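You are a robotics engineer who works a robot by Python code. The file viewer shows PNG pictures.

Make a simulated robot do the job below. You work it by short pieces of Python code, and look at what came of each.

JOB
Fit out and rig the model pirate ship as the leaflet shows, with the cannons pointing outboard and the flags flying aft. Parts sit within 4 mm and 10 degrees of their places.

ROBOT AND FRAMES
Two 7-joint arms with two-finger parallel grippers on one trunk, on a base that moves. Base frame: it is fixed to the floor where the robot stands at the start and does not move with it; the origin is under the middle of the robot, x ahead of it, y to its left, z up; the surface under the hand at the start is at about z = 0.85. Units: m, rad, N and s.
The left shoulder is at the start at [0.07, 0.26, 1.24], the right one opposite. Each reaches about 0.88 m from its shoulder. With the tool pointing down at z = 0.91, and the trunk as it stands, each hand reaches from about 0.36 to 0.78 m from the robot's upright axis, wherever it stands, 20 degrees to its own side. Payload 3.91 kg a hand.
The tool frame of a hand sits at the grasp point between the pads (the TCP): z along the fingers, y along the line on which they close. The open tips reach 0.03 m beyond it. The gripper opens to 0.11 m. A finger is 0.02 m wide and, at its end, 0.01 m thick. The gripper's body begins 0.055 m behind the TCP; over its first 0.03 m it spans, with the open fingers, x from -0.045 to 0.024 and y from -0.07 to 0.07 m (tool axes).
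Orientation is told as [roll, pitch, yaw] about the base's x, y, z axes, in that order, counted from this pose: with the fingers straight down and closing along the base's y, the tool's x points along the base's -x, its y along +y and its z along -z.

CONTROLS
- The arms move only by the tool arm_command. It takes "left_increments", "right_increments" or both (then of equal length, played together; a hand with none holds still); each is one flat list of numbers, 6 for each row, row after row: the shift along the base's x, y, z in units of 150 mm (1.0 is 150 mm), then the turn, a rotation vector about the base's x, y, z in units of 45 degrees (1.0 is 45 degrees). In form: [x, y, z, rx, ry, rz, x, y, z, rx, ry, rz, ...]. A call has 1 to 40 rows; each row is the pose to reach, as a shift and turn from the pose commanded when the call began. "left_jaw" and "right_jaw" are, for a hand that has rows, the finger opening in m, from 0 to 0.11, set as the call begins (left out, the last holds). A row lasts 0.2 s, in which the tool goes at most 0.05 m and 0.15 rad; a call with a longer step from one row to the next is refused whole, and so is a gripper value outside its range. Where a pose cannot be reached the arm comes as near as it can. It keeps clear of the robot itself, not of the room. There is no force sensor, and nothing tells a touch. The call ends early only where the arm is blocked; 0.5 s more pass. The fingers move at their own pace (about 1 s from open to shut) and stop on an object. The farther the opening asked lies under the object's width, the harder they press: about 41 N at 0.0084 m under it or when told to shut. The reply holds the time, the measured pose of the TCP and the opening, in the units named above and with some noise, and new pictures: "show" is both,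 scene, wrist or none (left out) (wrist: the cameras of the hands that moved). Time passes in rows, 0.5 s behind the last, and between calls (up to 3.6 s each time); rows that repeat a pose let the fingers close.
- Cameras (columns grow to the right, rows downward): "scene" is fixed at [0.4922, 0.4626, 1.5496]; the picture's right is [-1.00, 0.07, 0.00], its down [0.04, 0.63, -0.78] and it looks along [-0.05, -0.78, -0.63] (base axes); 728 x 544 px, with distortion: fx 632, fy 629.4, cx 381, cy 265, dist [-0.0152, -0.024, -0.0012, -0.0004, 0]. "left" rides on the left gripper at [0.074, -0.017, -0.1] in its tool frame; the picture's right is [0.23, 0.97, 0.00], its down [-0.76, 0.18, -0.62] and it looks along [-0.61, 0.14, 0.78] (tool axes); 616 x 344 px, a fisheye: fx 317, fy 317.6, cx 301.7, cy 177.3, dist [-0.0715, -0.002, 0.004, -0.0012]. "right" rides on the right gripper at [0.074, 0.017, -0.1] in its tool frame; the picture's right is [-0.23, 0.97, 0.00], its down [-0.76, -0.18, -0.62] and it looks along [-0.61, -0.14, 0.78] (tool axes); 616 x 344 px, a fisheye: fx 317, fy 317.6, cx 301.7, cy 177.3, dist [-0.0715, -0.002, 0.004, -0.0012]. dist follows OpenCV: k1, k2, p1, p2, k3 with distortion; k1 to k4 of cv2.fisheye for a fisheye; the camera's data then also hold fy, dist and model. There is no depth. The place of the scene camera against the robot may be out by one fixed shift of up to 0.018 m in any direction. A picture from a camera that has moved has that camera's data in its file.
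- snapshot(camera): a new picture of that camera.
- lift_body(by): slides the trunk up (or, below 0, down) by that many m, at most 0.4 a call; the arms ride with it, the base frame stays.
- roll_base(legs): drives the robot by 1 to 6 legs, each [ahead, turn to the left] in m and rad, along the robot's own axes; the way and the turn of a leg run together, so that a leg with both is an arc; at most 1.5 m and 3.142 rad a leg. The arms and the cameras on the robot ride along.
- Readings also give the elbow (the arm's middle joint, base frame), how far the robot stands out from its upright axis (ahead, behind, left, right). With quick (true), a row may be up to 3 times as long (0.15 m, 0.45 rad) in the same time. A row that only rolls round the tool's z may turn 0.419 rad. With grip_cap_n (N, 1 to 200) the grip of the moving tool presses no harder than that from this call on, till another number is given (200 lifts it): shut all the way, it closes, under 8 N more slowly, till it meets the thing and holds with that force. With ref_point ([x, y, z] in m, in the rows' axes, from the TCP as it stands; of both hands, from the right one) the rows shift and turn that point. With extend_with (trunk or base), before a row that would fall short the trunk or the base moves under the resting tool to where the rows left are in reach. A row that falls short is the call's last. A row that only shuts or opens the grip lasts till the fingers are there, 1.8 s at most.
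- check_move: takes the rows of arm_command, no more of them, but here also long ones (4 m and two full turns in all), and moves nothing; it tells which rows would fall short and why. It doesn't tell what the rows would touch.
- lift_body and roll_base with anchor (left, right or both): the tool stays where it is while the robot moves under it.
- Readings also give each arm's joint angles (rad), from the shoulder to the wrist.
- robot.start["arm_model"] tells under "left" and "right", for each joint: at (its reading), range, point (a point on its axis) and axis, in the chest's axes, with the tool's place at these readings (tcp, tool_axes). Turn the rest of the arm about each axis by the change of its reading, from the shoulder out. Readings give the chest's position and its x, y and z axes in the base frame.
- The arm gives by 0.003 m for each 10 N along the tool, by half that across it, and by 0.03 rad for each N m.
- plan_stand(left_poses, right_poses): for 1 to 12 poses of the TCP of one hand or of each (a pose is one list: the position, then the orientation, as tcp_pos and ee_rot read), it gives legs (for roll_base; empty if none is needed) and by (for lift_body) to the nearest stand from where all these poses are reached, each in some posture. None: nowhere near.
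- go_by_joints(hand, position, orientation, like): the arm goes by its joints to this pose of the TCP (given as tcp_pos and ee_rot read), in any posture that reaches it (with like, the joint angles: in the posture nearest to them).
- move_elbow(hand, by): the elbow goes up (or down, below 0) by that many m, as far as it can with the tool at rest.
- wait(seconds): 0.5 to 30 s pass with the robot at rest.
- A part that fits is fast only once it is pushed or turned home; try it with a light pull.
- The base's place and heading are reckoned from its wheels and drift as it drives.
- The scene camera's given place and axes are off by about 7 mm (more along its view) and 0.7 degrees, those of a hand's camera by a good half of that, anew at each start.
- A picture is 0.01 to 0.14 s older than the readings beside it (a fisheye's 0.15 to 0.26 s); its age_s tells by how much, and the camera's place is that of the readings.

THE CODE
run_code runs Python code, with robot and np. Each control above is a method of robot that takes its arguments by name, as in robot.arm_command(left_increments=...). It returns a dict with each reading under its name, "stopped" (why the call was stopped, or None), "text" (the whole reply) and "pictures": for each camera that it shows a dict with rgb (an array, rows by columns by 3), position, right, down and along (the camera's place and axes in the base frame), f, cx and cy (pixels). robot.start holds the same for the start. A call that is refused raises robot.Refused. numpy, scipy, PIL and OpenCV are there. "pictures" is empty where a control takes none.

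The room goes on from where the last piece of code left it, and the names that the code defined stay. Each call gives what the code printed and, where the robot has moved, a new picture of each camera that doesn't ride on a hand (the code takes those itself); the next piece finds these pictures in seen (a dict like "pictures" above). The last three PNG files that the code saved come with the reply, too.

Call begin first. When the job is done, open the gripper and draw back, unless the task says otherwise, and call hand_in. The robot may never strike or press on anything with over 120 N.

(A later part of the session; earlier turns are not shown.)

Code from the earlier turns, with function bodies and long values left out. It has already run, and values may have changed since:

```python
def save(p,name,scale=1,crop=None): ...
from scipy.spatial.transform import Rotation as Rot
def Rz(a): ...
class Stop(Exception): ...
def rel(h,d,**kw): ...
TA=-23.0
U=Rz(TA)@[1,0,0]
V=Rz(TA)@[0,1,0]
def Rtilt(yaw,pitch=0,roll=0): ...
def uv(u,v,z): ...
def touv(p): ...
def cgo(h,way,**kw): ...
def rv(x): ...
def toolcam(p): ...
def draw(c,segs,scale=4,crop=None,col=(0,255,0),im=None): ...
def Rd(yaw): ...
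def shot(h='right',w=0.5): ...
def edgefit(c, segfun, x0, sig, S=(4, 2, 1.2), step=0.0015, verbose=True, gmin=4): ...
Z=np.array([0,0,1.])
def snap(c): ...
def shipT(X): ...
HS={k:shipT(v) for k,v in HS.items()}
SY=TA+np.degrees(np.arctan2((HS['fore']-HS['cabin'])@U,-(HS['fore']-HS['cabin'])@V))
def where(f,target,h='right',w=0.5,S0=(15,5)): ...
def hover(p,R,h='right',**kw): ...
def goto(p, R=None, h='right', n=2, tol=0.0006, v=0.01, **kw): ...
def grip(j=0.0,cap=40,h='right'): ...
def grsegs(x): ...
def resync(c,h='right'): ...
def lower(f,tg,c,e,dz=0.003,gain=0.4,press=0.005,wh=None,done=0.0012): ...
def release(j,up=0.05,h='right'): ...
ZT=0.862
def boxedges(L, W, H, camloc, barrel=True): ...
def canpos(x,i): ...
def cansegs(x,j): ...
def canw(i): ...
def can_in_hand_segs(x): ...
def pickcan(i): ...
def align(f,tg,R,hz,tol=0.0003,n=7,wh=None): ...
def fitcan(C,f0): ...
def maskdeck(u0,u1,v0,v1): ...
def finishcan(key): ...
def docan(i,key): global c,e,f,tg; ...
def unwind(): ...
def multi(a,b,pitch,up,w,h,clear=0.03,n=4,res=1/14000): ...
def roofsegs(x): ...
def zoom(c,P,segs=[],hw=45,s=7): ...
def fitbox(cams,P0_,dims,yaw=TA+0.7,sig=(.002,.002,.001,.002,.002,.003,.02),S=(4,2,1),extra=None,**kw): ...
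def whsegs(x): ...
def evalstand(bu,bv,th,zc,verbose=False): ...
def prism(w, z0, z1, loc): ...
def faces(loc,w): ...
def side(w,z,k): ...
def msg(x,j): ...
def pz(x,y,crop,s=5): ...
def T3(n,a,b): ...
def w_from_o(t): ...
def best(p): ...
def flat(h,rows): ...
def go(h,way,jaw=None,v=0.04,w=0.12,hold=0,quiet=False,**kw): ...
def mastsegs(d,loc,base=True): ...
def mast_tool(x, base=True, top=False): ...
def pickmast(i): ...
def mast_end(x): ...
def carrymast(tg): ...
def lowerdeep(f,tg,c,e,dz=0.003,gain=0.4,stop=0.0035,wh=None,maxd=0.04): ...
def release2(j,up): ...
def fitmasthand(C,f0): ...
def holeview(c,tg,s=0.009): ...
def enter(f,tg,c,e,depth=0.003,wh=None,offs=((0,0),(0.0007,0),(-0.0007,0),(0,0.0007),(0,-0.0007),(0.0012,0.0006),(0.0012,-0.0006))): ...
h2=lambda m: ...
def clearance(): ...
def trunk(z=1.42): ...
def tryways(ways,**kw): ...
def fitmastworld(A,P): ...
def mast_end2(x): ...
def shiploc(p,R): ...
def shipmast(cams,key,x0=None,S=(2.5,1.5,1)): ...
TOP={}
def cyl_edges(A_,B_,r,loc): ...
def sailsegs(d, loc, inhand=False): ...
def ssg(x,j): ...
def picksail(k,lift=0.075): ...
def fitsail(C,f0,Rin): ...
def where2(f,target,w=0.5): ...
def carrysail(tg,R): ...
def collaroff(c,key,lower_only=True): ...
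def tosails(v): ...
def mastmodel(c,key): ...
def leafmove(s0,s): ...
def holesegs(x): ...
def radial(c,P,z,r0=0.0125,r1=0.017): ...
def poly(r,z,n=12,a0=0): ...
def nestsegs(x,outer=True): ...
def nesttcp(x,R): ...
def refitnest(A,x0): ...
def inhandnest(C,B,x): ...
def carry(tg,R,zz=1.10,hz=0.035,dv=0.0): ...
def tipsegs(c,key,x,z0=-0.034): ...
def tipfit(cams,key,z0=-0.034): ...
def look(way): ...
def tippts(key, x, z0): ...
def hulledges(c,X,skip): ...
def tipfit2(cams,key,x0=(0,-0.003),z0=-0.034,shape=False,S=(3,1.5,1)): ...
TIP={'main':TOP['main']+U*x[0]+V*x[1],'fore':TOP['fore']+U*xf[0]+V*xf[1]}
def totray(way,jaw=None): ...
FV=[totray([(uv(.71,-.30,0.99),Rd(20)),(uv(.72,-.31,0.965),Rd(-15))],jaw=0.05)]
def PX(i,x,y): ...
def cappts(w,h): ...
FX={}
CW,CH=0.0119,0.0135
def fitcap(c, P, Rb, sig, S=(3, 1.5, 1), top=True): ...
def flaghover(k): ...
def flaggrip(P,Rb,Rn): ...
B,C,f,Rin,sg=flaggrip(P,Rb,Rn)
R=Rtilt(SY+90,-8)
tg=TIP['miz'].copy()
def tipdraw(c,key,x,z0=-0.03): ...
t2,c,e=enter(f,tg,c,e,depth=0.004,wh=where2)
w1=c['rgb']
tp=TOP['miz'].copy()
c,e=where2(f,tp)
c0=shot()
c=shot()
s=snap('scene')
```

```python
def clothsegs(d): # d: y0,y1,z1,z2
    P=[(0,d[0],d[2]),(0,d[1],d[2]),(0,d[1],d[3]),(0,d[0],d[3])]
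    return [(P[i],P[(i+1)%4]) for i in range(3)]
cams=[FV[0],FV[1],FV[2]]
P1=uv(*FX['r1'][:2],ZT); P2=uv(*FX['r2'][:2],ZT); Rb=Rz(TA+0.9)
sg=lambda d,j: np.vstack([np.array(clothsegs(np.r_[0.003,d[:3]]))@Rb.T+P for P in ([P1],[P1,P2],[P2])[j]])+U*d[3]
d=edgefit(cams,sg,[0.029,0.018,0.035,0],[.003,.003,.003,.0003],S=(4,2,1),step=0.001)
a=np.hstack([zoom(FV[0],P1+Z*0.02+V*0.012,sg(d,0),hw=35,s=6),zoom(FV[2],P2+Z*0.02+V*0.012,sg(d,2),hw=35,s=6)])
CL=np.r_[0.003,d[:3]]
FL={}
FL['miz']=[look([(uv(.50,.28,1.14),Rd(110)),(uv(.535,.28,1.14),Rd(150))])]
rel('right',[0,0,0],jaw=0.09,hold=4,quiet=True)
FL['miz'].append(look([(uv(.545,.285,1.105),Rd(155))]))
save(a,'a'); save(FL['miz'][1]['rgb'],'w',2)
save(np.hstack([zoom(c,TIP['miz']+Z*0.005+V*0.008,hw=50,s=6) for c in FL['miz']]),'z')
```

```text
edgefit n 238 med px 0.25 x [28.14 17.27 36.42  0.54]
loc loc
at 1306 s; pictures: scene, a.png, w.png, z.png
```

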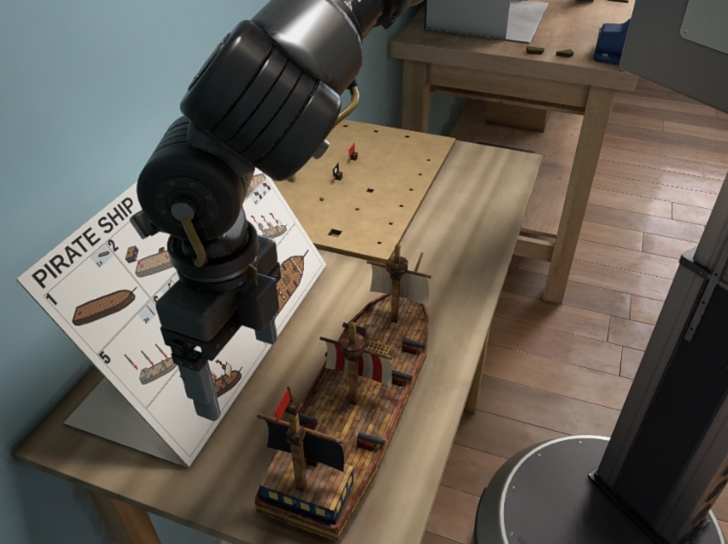

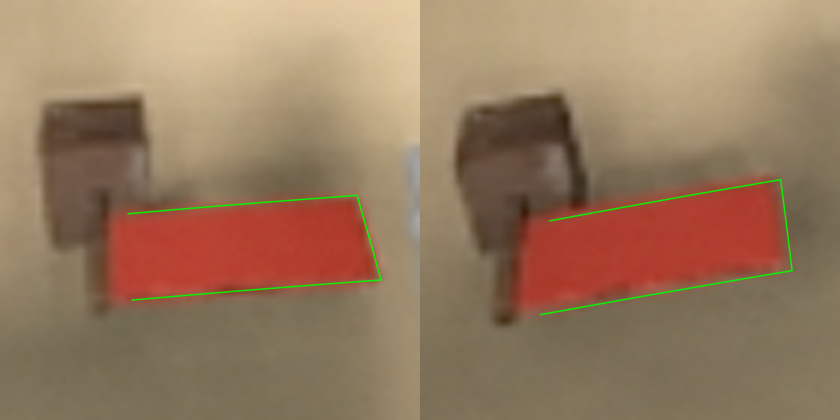

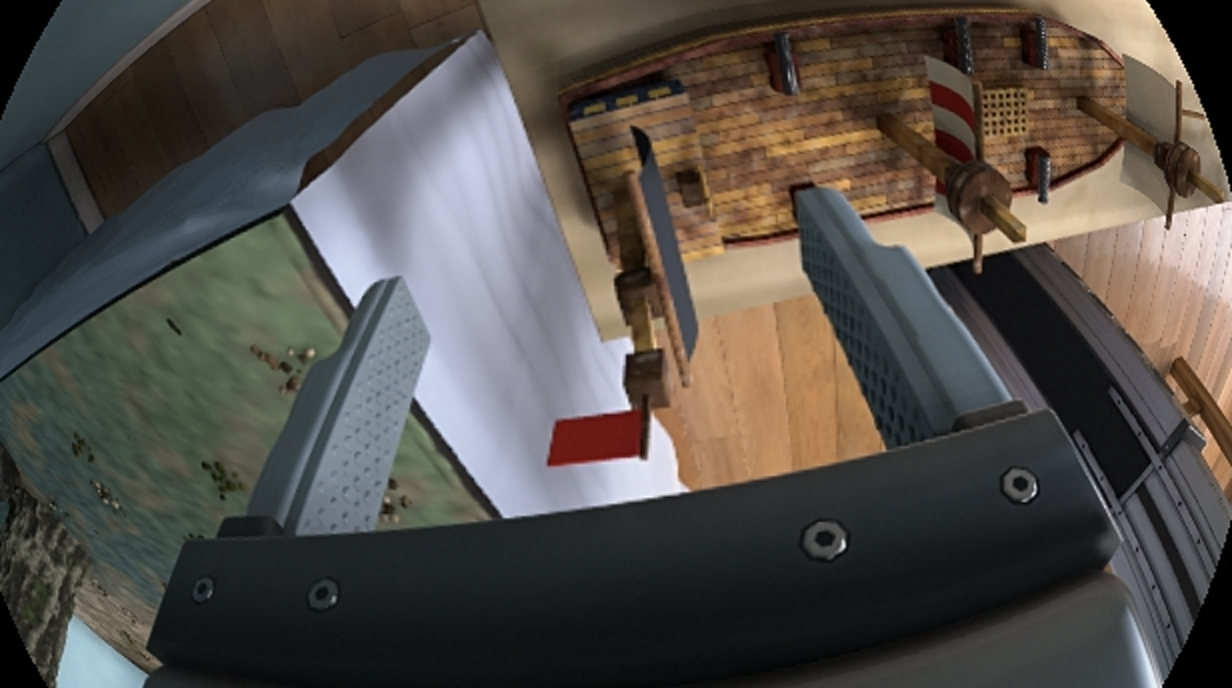

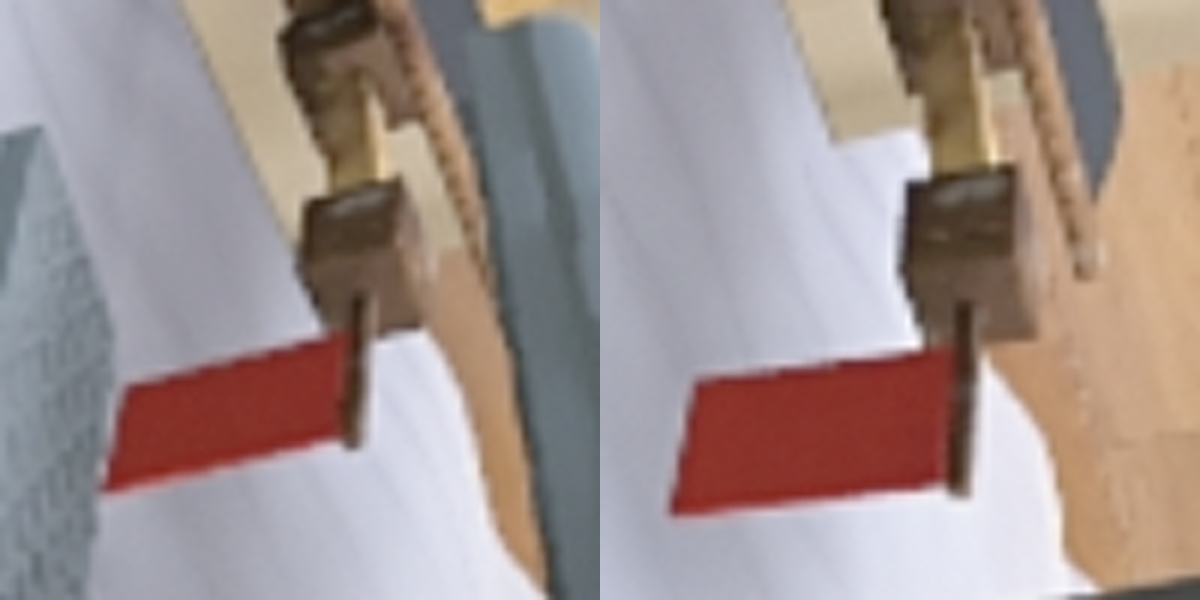

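```python
def flagfit(cams,key,x0=None,S=(4,2,1.2,1)):
    P=HS[key]*[1,1,0]+Z*(TOP[key][2]-0.007)
    x=np.array([0,-0.003,0,np.radians(-5),0,0]) if x0 is None else np.array(x0)
    def pose(x): return P+U*x[0]+V*x[1]+Z*x[2], rv(x[3]*U+x[4]*V+x[5]*Z)@Rz(SY)
    for it,S_ in enumerate([S[:2],S[2:]]):
        p0,R0=pose(x); SG=[]
        for c in cams:
            X=cappts(CW,CH); E=np.array(hulledges(c,X@R0.T+p0,lambda a,b:False)); loc=R0.T@(c['position']-p0)
            s=list(X[E])+[np.array(k) for k in cyl_edges((0,0,0.019),(0,0,0.035),0.0012,loc)]
            if abs(loc[0])>0.04: s+=[np.array(k) for k in clothsegs(CL)]
            SG.append(np.array(s))
        sg=lambda x,j: SG[j]@pose(x)[1].T+pose(x)[0]
        x=edgefit(list(cams),sg,x,[.002,.002,.002,.08,.05,.05],S=S_,step=0.0006,gmin=3,verbose=it==1)
    print(key,'cap bottom from plumb/nominal mm',np.round(x[:3]*1000,1),'rot about U,V,Z deg',np.round(np.degrees(x[3:]),1),'total',round(np.degrees(np.linalg.norm(x[3:])),1))
    return x,sg
cm=FL['miz']+[c]
x,sg=flagfit(FL['miz'],'miz')
x,sg=flagfit(cm,'miz',x)
save(np.hstack([zoom(k,TIP['miz']+Z*0.008+V*0.008,sg(x,j),hw=42,s=6) for j,k in enumerate(cm)]),'z')
```

```text
edgefit n 480 med px 0.21 x [  -0.74   -3.57    0.38 -107.8   -17.63   21.76]
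miz cap bottom from plumb/nominal mm [-0.7 -3.6  0.4] rot about U,V,Z deg [-6.2 -1.   1.2] total 6.4
edgefit n 620 med px 0.25 x [  -0.16   -3.74    1.15 -108.78  -14.82   23.54]
miz cap bottom from plumb/nominal mm [-0.2 -3.7  1.2] rot about U,V,Z deg [-6.2 -0.8  1.3] total 6.4
at 1306 s; pictures: z.png
```

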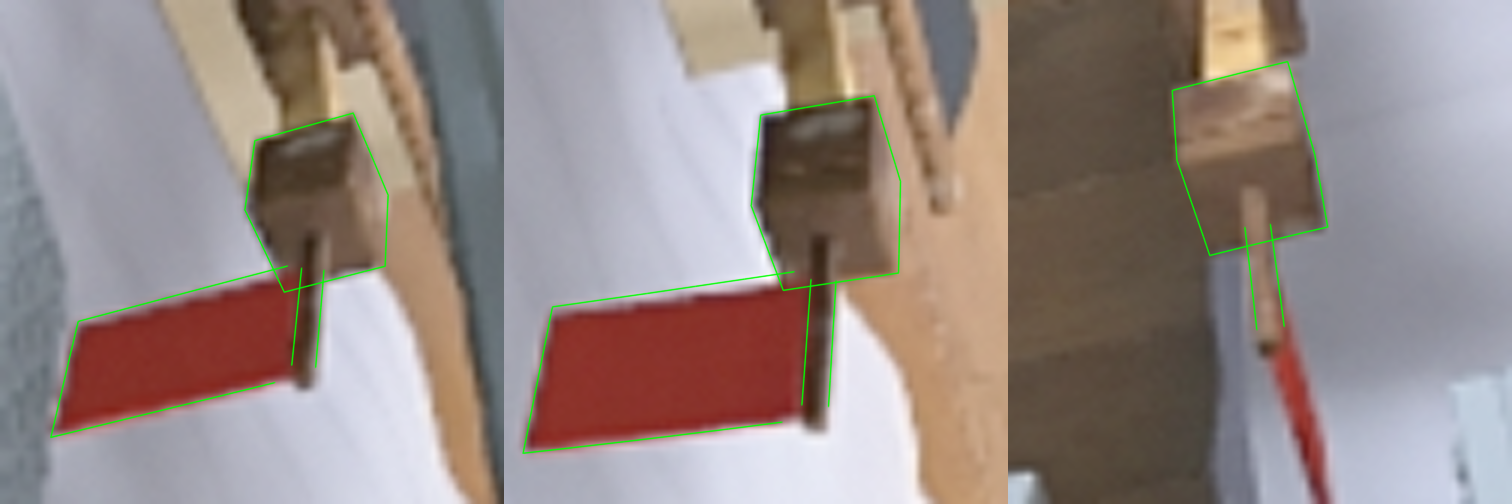

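```python
rel('right',Z*0.035,v=0.02,jaw=0.03,hold=2,quiet=True)
cgo('right',[(uv(.55,.15,1.14),Rd(110))],quiet=True)
c=totray([(uv(.72,-.38,0.99),Rtilt(67,-8))],jaw=0.03)
A,P,Rb,Rn,sg=flaghover('blk'); clearance()
save(draw(A,sg,2),'w')
```

```text
q [1.515, 1.709, -2.203, 1.698, -0.78, 0.012, 0.895]
goto err [ 0.7 -0.3 -0.5] jaw 0.0302
edgefit n 175 med px 0.12 x [ -0.67  -0.51  -0.02 -18.01]
offset [-0.4137 -0.7287 -0.0226]
u of elbow,j5,j6 [0.621 0.735 0.744] z [1.394 1.203 1.126] body max u 0.814 q [1.375, 1.55, -2.367, 1.482, -0.473, 0.157, 0.904]
at 1320 s; pictures: scene, w.png
```

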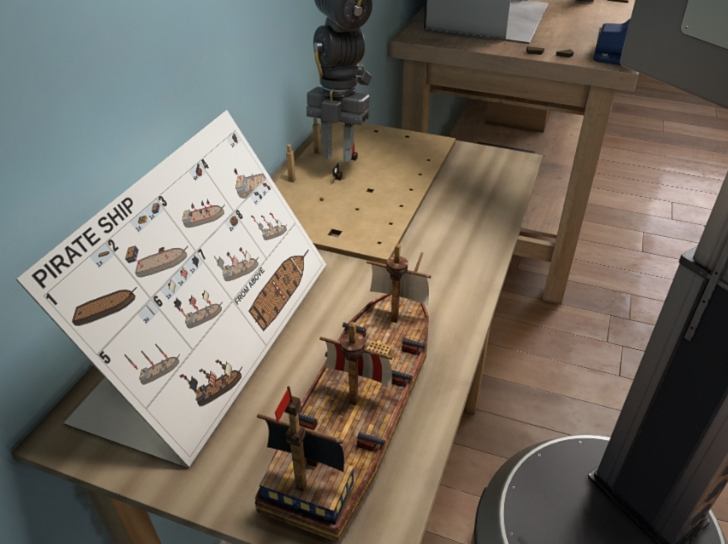

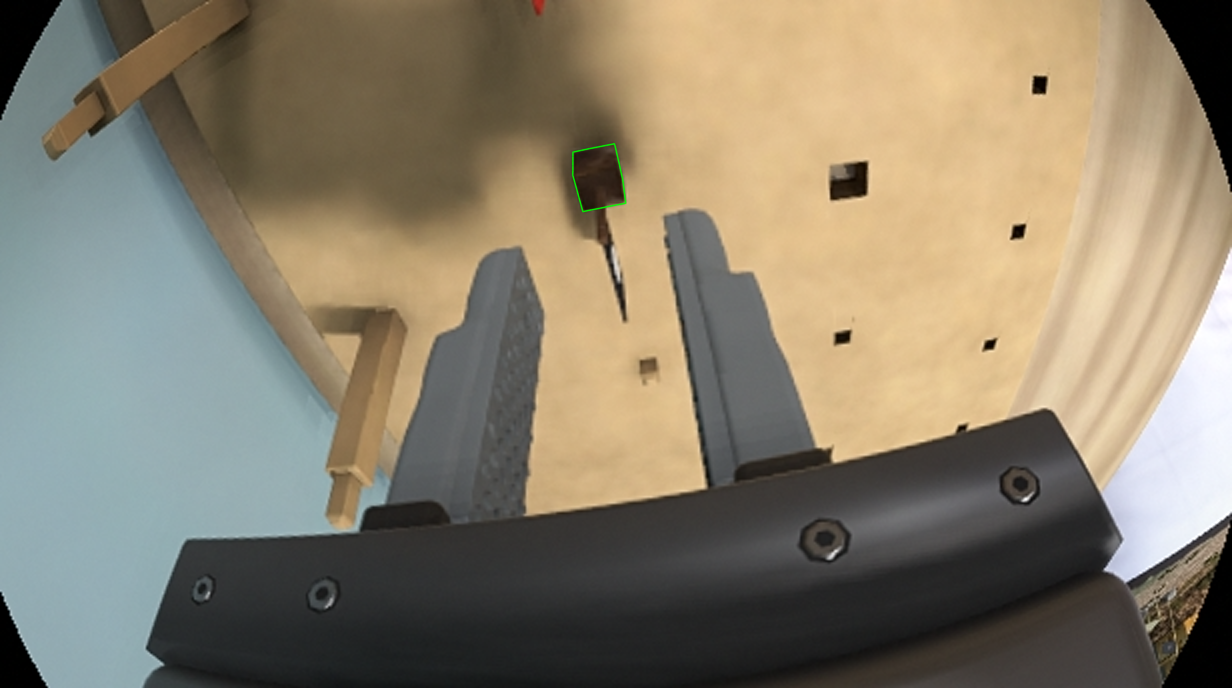

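```python
B,C,f,Rin,sg=flaggrip(P,Rb,Rn)
z1=zoom(toolcam(C),f,sg,hw=45,s=7)
if not 0.0105<C['jaw']<0.013: raise Stop()
R=Rtilt(SY+90,-8); print(np.degrees(Rot.from_matrix(Rz(SY).T@R@Rin).as_rotvec()))
tg=TIP['main'].copy(); USELOC=True
carry(tg,R,zz=1.10,hz=0.026)
c,e=align(f,tg,R,0.024,tol=0.0006,n=2,wh=where2)
x,sg=tipfit2([c],'main',x0=touv(tg-TOP['main'])[:2],z0=-0.022,S=(2,1.2,1))
save(np.hstack([z1,zoom(c,tg,sg(x,0),hw=45,s=7)]),'z'); save(c['rgb'],'w',2)
```

```text
goto err [-0.7  0.3  0.5] jaw 0.0302
edgefit n 164 med px 0.19 x [-0.15 -0.17  0.04 23.01]
offset [-0.0767 -0.2139  0.0449]
grip 0.0114
jaw 0.0114
edgefit n 139 med px 0.20 x [-0.32 -0.14 -0.07  0.39]
expected [ 2.2929  0.     33.7252] fit [ 1.9745 -0.1429 33.653 ] 0.022065593300270255
[-0.3731  0.0866  0.222 ]
q [1.587, 0.44, -1.881, 1.768, -1.161, -0.127, 2.25]
(loc-read [-0.3  0.2 -0.7]) vs cmd [-0.3  0.3 -0.7] feat-target [-1.35 -2.99 25.26]
(loc-read [0.4 0.4 0.2]) vs cmd [ 0.   0.5 -0.1] feat-target [-0.15  0.16 23.99]
edgefit n 73 med px 0.11 x [ 0.01 -2.84  1.3   2.6   2.    6.41]
main tip [0.4914 0.1348] from plumb [ 0.  -2.9]
at 1339 s; pictures: scene, z.png, w.png
```

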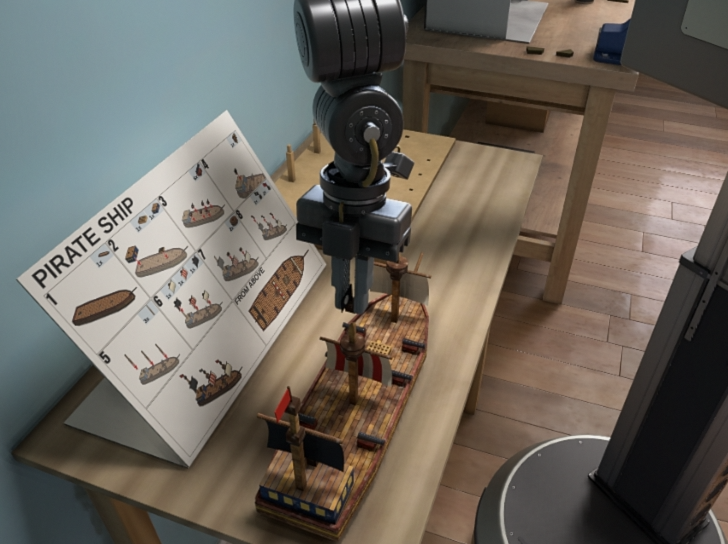

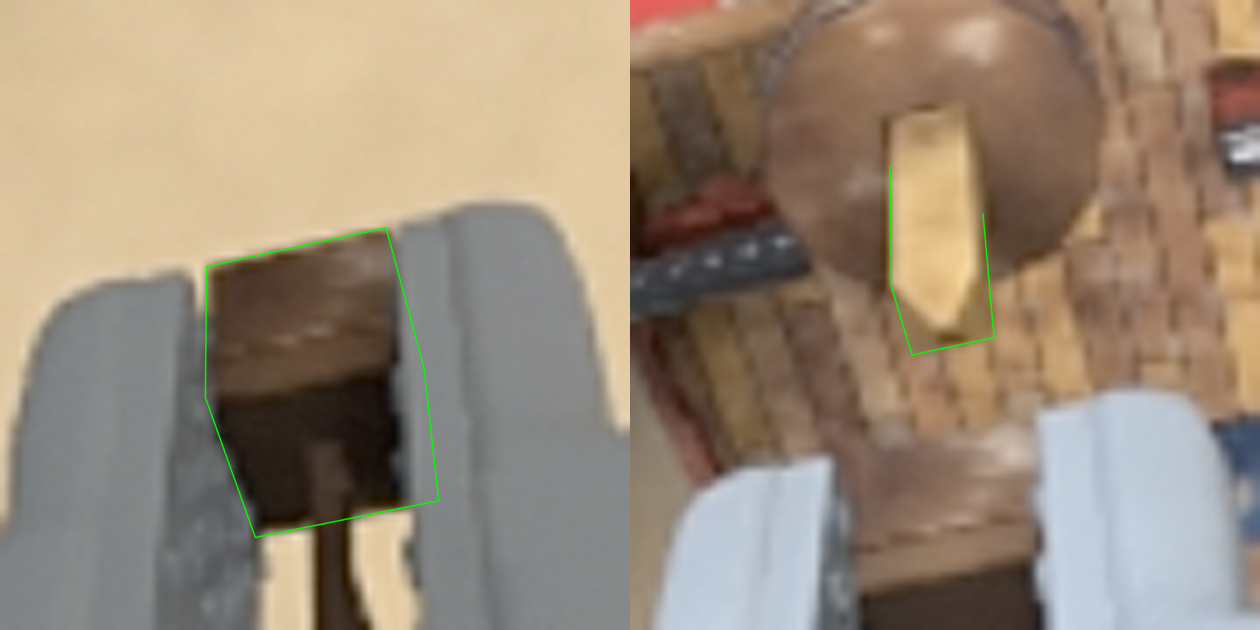

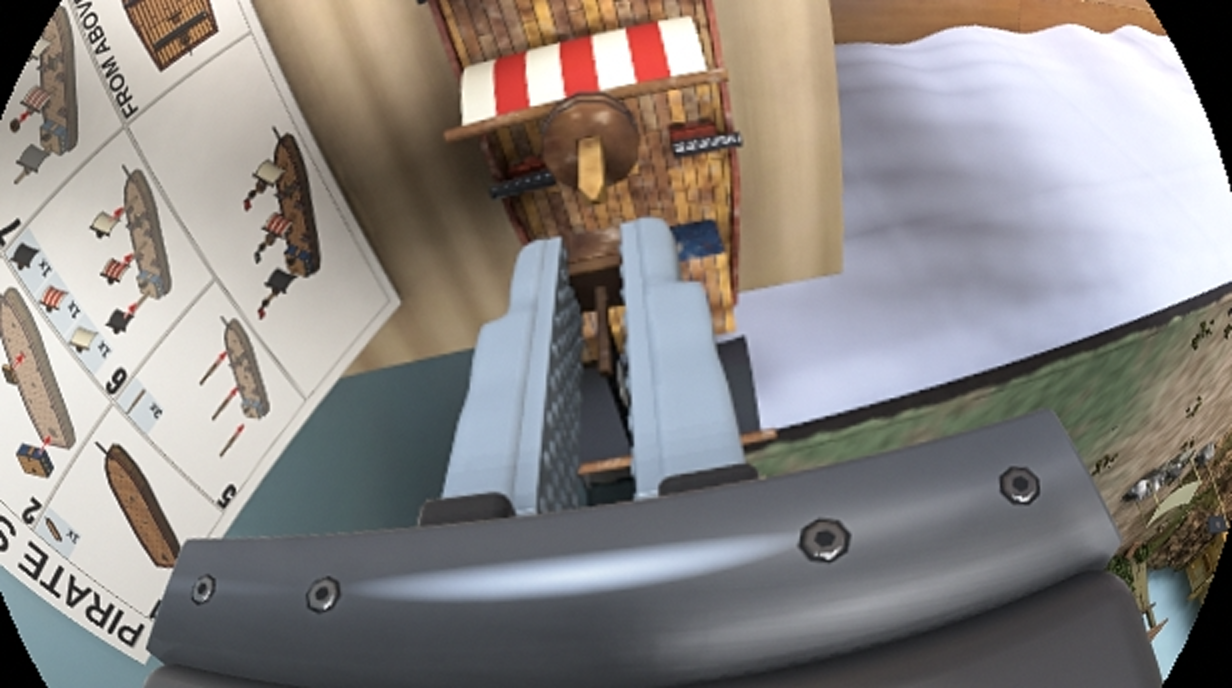

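```python
def seatflag(key,tg):
    c,e=align(f,tg,R,0.005,tol=0.0005,n=4,wh=where2)
    t2,c,e=enter(f,tg,c,e,depth=0.004,wh=where2)
    tp=TOP[key].copy(); c,e=where2(f,tp)
    for k in range(2):
        rel('right',-0.55*np.array([e[0],e[1],0]),v=0.001,hold=2,quiet=True); c,e=where2(f,tp)
    c,e=lowerdeep(f,tp,c,e,dz=0.0015,gain=0.4,wh=where2,maxd=0.016,stop=0.003)
    return c,e,tp
c,e,tp=seatflag('main',tg+uv(0.0001,0.0001,0))
save(c['rgb'],'w',2)
```

```text
(loc-read [0.3 0.3 0.3]) vs cmd [0.1 0.1 0. ] feat-target [-0.14  0.15 24.  ]
(loc-read [-0.6  0.5 -0.6]) vs cmd [-1.1  0.4  0. ] feat-target [-1.05  0.35  6.9 ]
(loc-read [-0.6 -0.  -0.3]) vs cmd [0.2 0.7 0.2] feat-target [-0.09  0.79  5.77]
(loc-read [-0.5  0.1 -0.3]) vs cmd [-0.   0.6  0.5] feat-target [-0.04  0.88  5.68]
(loc-read [0.4 0.1 0.1]) vs cmd [ 0.5 -0.5  0. ] feat-target [ 0.48 -0.05  3.9 ]
(loc-read [-0.1  0.4 -0.1]) vs cmd [ 1.1 -1.2 -0.6] feat-target [ 0.83 -0.72  1.46]
(loc-read [0.2 0.3 0.4]) vs cmd [ 0.6 -1.4  0.3] feat-target [-0.06 -0.6   0.55]
(loc-read [-0.7  0.4 -0.2]) vs cmd [ 0.3 -1.   0.1] feat-target [-0.33  0.05 -1.42]
(loc-read [-0.5 -0.1 -0.1]) vs cmd [ 0.1 -1.  -0.5] feat-target [-0.35  0.13 -3.8 ]
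(loc-read [ 0.1 -0.1 -0.1]) vs cmd [ 0.1 -0.5 -0.2] feat-target [-0.21  0.55 -5.31]
entered with offset (0, 0)
(loc-read [ 0.2 -0.1 -0. ]) vs cmd [ 0.2 -0.5 -0.1] feat-target [-0.24 -2.45 -5.2 ]
(loc-read [-0.5 -0.   0.5]) vs cmd [ 0.6 -0.6 -0.9] feat-target [ 0.3  -1.17 -6.  ]
(loc-read [0.1 0.5 0.4]) vs cmd [ 0.5  0.1 -0.2] feat-target [ 0.01  0.07 -5.27]
(loc-read [-0.6  0.5 -0.1]) vs cmd [ 0.1 -0.7 -0.5] feat-target [-0.36 -0.64 -7.11]
(loc-read [0.1 0.5 0.5]) vs cmd [-0.1 -0.6  0.5] feat-target [-0.47 -0.31 -7.61]
(loc-read [-0.4 -0.3  0.6]) vs cmd [ 0.2 -0.2  2.2] feat-target [ 0.01  0.18 -7.37]
(loc-read [-0.4 -0.3  0.4]) vs cmd [ 0.  -0.7  3.9] feat-target [-0.11 -0.26 -7.66]
(loc-read [-0.2 -1.  -0.1]) vs cmd [ 0.8 -0.7  0.9] feat-target [ 0.65 -0.35 -7.55]
STOPPED AT -7.55
at 1359 s; pictures: scene, w.png
```

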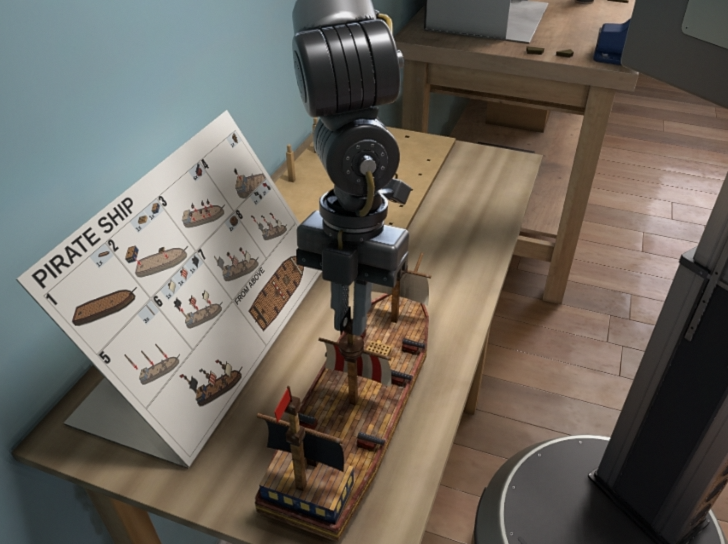

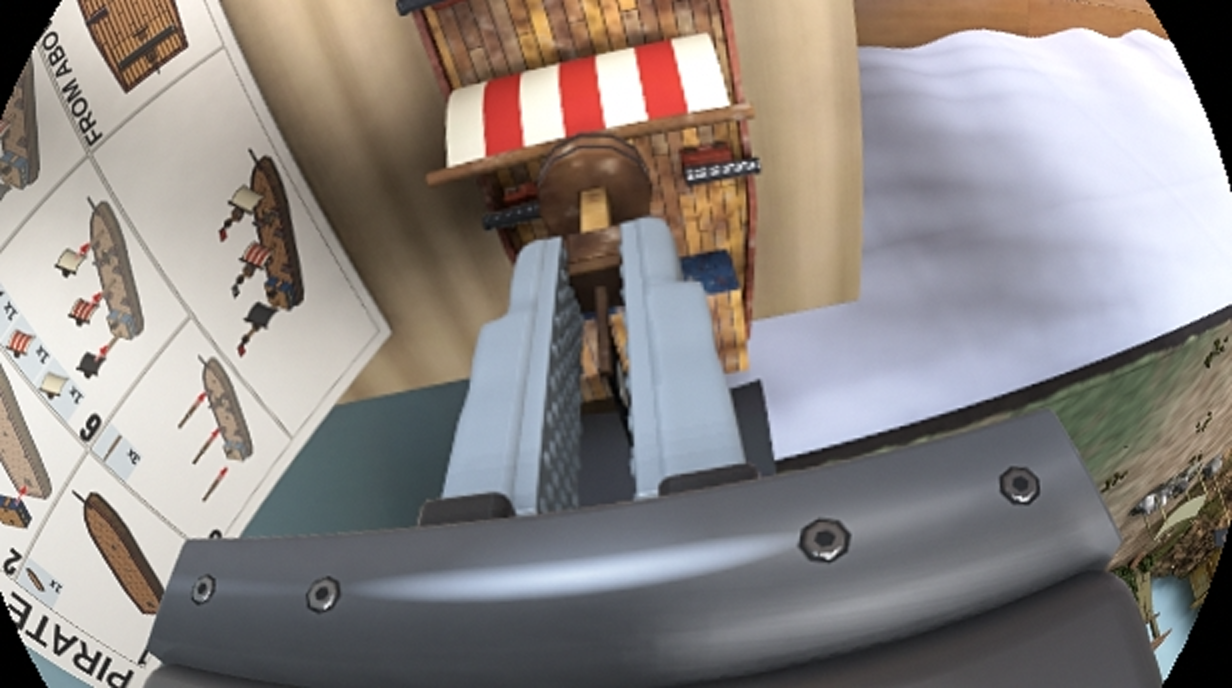

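```python
def letgo(tp):
    rel('right',Z*0.0007,v=0.002,hold=1,quiet=True); c,e=where2(f,tp)
    rel('right',[0,0,0],jaw=0.03,hold=5,quiet=True)
    c0=shot()
    rel('right',Z*0.065,v=0.012,hold=2,quiet=True)
    c,e=where2(f,tp); resync(c); return c0,c
c0,c=letgo(tp); FL['main']=[c]
save(c0['rgb'],'w0',2)
c=totray([(uv(.72,-.46,0.99),Rtilt(67,-8))],jaw=0.03)
A,P,Rb,Rn,sg=flaghover('r2'); clearance()
save(draw(A,sg,2),'w')
```

```text
(loc-read [-0.2 -1.  -0.2]) vs cmd [ 0.9 -0.6  0.3] feat-target [ 0.68 -0.19 -7.44]
(loc-read [-0.1 -0.7 -0.3]) vs cmd [ 2.1 -0.1  0.1] feat-target [ 1.93  0.3  57.29]
q [1.609, 1.854, -2.246, 1.571, -0.848, 0.103, 0.66]
goto err [-0.2  1.1  0.3] jaw 0.0294
edgefit n 178 med px 0.19 x [-0.76 -0.06  0.02  2.02]
offset [-0.6796 -0.3486  0.0226]
u of elbow,j5,j6 [0.598 0.728 0.743] z [1.394 1.201 1.126] body max u 0.813 q [1.513, 1.649, -2.58, 1.36, -0.414, 0.295, 0.771]
at 1376 s; pictures: scene, w0.png, w.png
```

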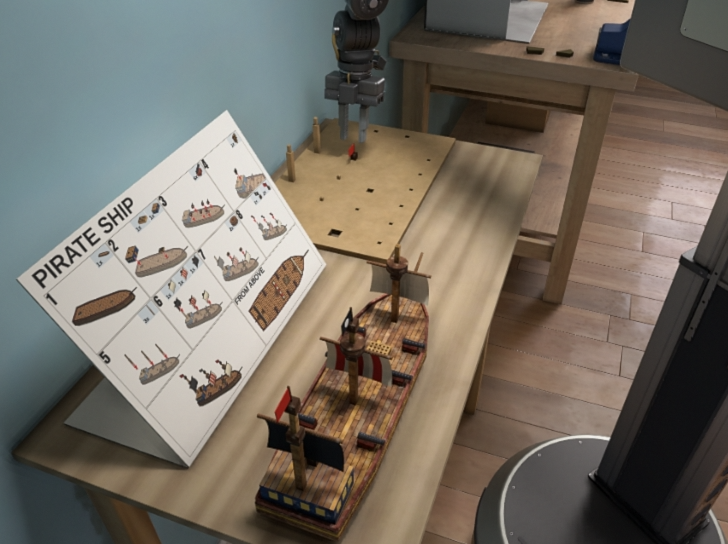

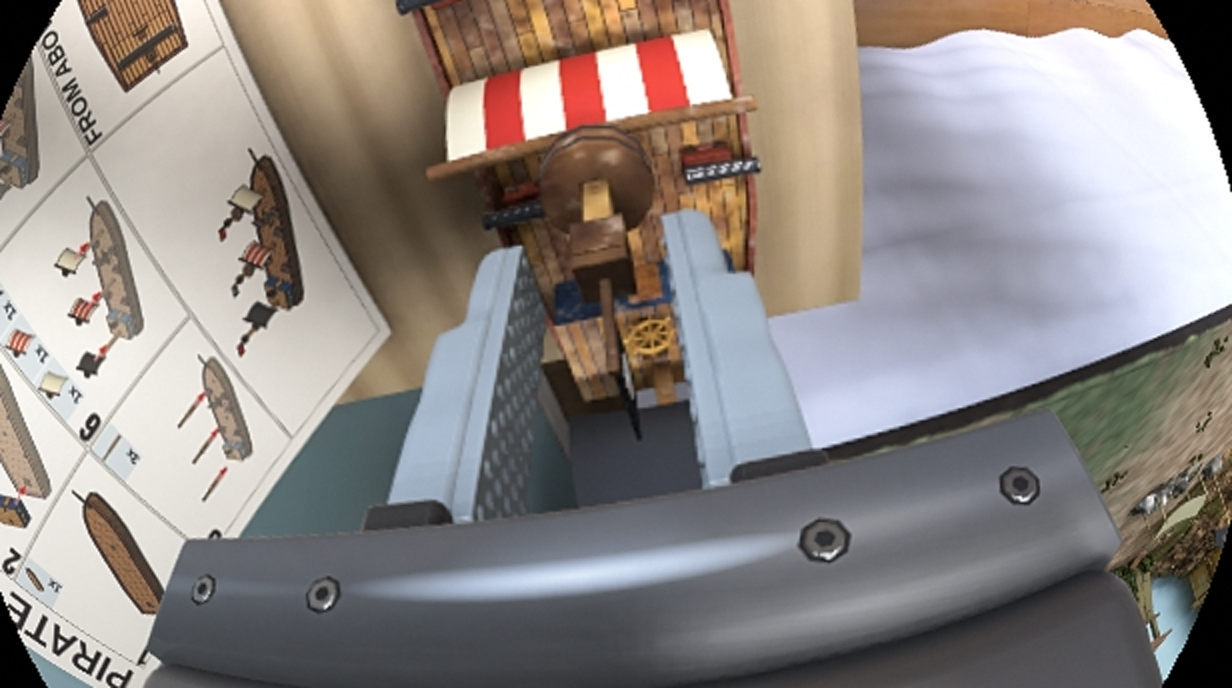

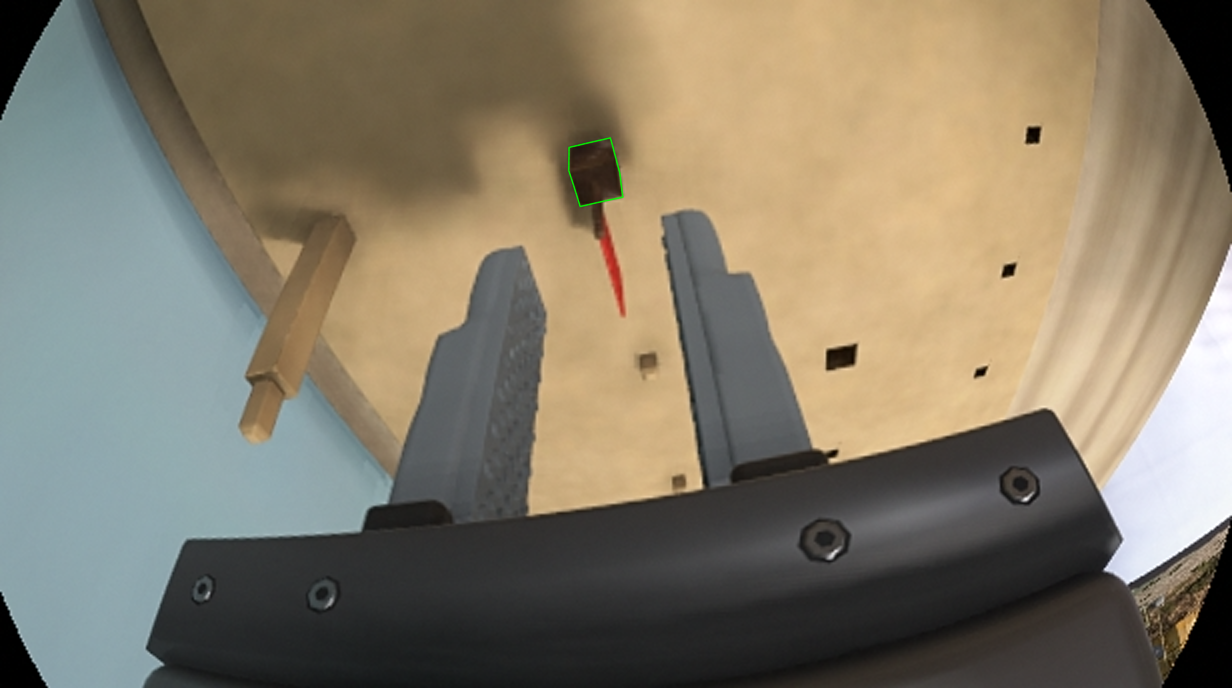

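```python
B,C,f,Rin,sg=flaggrip(P,Rb,Rn)
z1=zoom(toolcam(C),f,sg,hw=45,s=7)
if not 0.0105<C['jaw']<0.013: raise Stop()
R=Rtilt(SY+90,-8); print(np.degrees(Rot.from_matrix(Rz(SY).T@R@Rin).as_rotvec()))
tg=TIP['fore'].copy(); USELOC=True
carry(tg,R,zz=1.09,hz=0.026)
c,e=align(f,tg,R,0.024,tol=0.0006,n=2,wh=where2)
x,sg=tipfit2([c],'fore',x0=touv(tg-TOP['fore'])[:2],z0=-0.022,S=(2,1.2,1))
save(np.hstack([z1,zoom(c,tg,sg(x,0),hw=45,s=7)]),'z'); save(c['rgb'],'w',2)
```

```text
goto err [-0.5 -0.4 -0.3] jaw 0.0294
edgefit n 169 med px 0.17 x [-0.28 -0.53  0.07  1.43]
offset [-0.0459 -0.5972  0.0743]
grip 0.0116
jaw 0.0116
edgefit n 139 med px 0.21 x [-0.04 -0.19  0.01 -0.75]
expected [ 1.5023  0.     33.0088] fit [ 1.4637 -0.1868 33.0141] -0.04294958120312943
[ 0.2803  0.0161 -0.196 ]
q [1.602, 0.766, -1.955, 2.302, -1.183, -0.332, 2.414]
(loc-read [0.3 0.1 0.1]) vs cmd [0.1 0.3 0.2] feat-target [ 0.69  0.19 24.9 ]
(loc-read [ 0.1 -0.7 -0.6]) vs cmd [ 0.1 -0.4  0.8] feat-target [ 0.09 -0.39 24.93]
edgefit n 87 med px 0.10 x [-0.02 -2.77  1.3   2.6   2.    6.39]
fore tip [ 0.4914 -0.0256] from plumb [-0.  -2.7]
at 1395 s; pictures: scene, z.png, w.png
```

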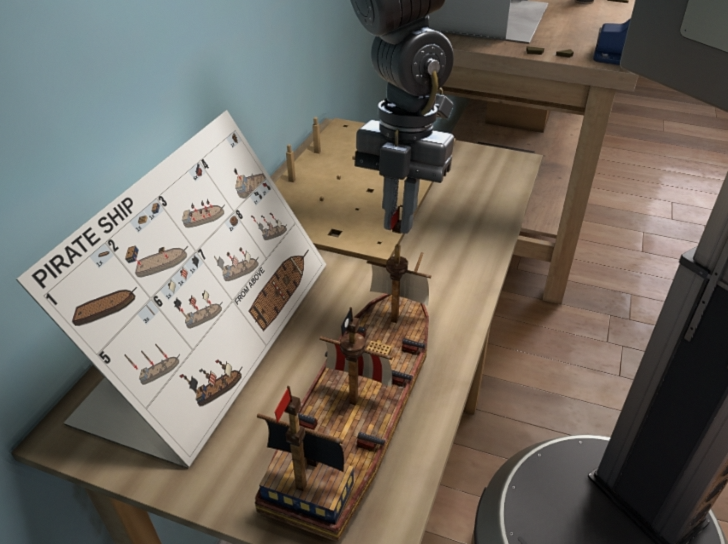

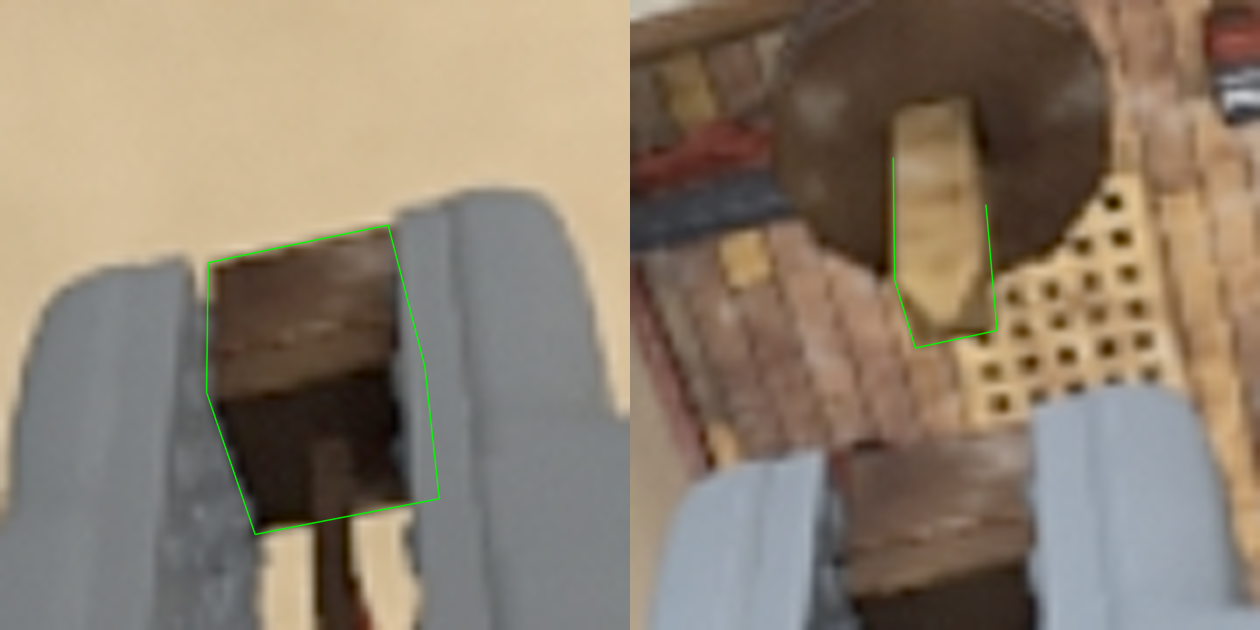

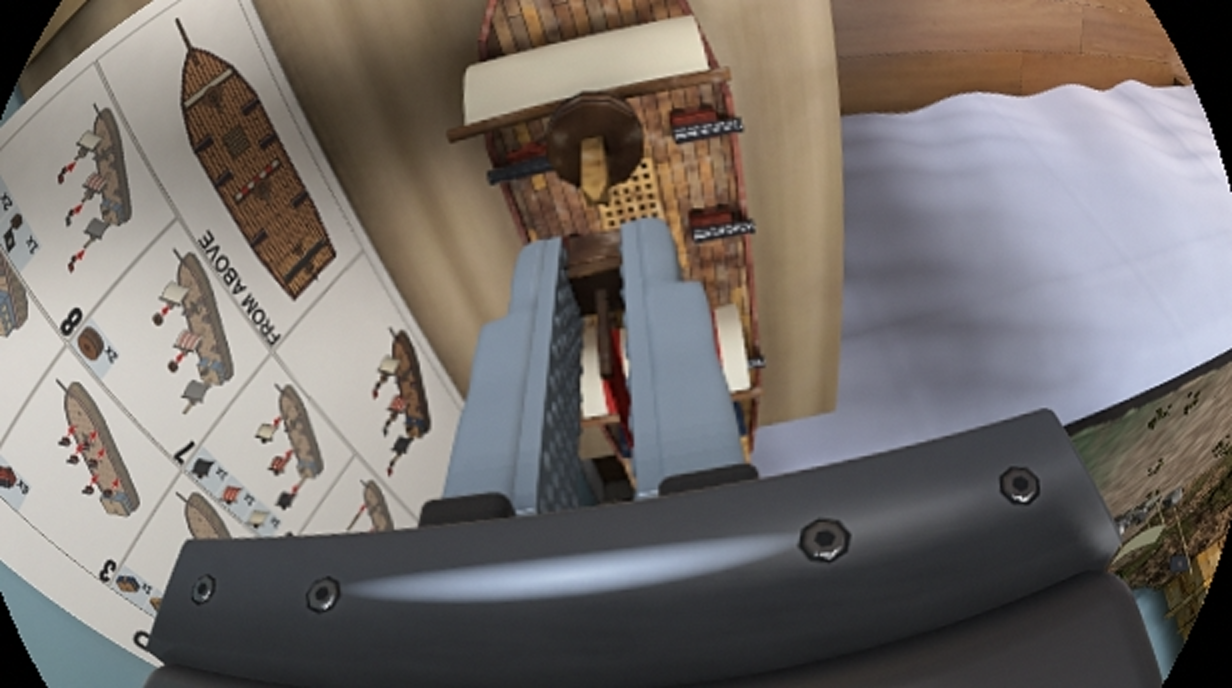

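```python
c,e,tp=seatflag('fore',tg-V*0.0001)
save(c['rgb'],'w0',2)
if -0.0095<e[2]<-0.0055:
    c0,c=letgo(tp); FL['fore']=[c]
    save(c0['rgb'],'w1',2); save(c['rgb'],'w',2)
```

```text
(loc-read [ 0.1 -0.7 -0.7]) vs cmd [ 0.  -0.1 -0.1] feat-target [ 0.1  -0.34 24.85]
(loc-read [-0.5 -0.4 -0. ]) vs cmd [ 0.1  0.2 -0.9] feat-target [0.21 0.13 6.12]
(loc-read [ 0.2 -0.2  0. ]) vs cmd [-0.2  0.4  0.3] feat-target [-0.15  0.42  4.65]
(loc-read [-0.3  0.   0.1]) vs cmd [-1.5  0.3  0.1] feat-target [-1.28  0.14  2.58]
(loc-read [ 0.1 -0.3 -0.3]) vs cmd [0.  0.4 0.6] feat-target [0.87 0.14 1.3 ]
(loc-read [ 0.5 -0.3  0. ]) vs cmd [-0.   0.3  0.7] feat-target [ 0.32  0.01 -0.4 ]
(loc-read [-0.3 -1.1 -0.2]) vs cmd [0.  0.3 0.2] feat-target [ 0.22  0.03 -2.68]
(loc-read [-0.4 -0.5  0.2]) vs cmd [0.1 0.7 0. ] feat-target [ 0.18  0.37 -4.64]
entered with offset (0, 0)
(loc-read [-0.6 -0.3  0.6]) vs cmd [-0.1  0.9  0.5] feat-target [ 0.09 -2.2  -4.23]
(loc-read [-0.7 -0.6  0.4]) vs cmd [-0.1  0.3  1. ] feat-target [-0.04 -1.49 -3.7 ]
(loc-read [-0.1 -0.7 -0. ]) vs cmd [-0.3  0.5  1. ] feat-target [-0.23 -0.49 -3.64]
(loc-read [-0.3 -1.   0.6]) vs cmd [-0.5  0.4  1.4] feat-target [-0.33 -0.35 -4.79]
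(loc-read [-0.3 -0.8  0.8]) vs cmd [-1.4  0.4  1.2] feat-target [-1.23 -0.43 -6.96]
(loc-read [ 0.4 -1.   0.5]) vs cmd [-1.6  0.6  2.8] feat-target [-1.36 -0.16 -7.37]
(loc-read [ 0.3 -0.7  0.6]) vs cmd [-1.6  0.2  4.6] feat-target [-1.34 -0.43 -7.54]
(loc-read [-0.7  0.2  0.4]) vs cmd [-0.4  0.6  1.2] feat-target [-0.22 -0.2  -7.12]
STOPPED AT -7.12
(loc-read [-0.7  0.2  0.4]) vs cmd [-0.4  0.6  0.5] feat-target [-0.22 -0.15 -7.11]
(loc-read [ 0.5 -0.5  0.9]) vs cmd [1.3 1.3 1.6] feat-target [ 1.42  0.48 58.95]
at 1420 s; pictures: scene, w0.png, w1.png, w.png
```

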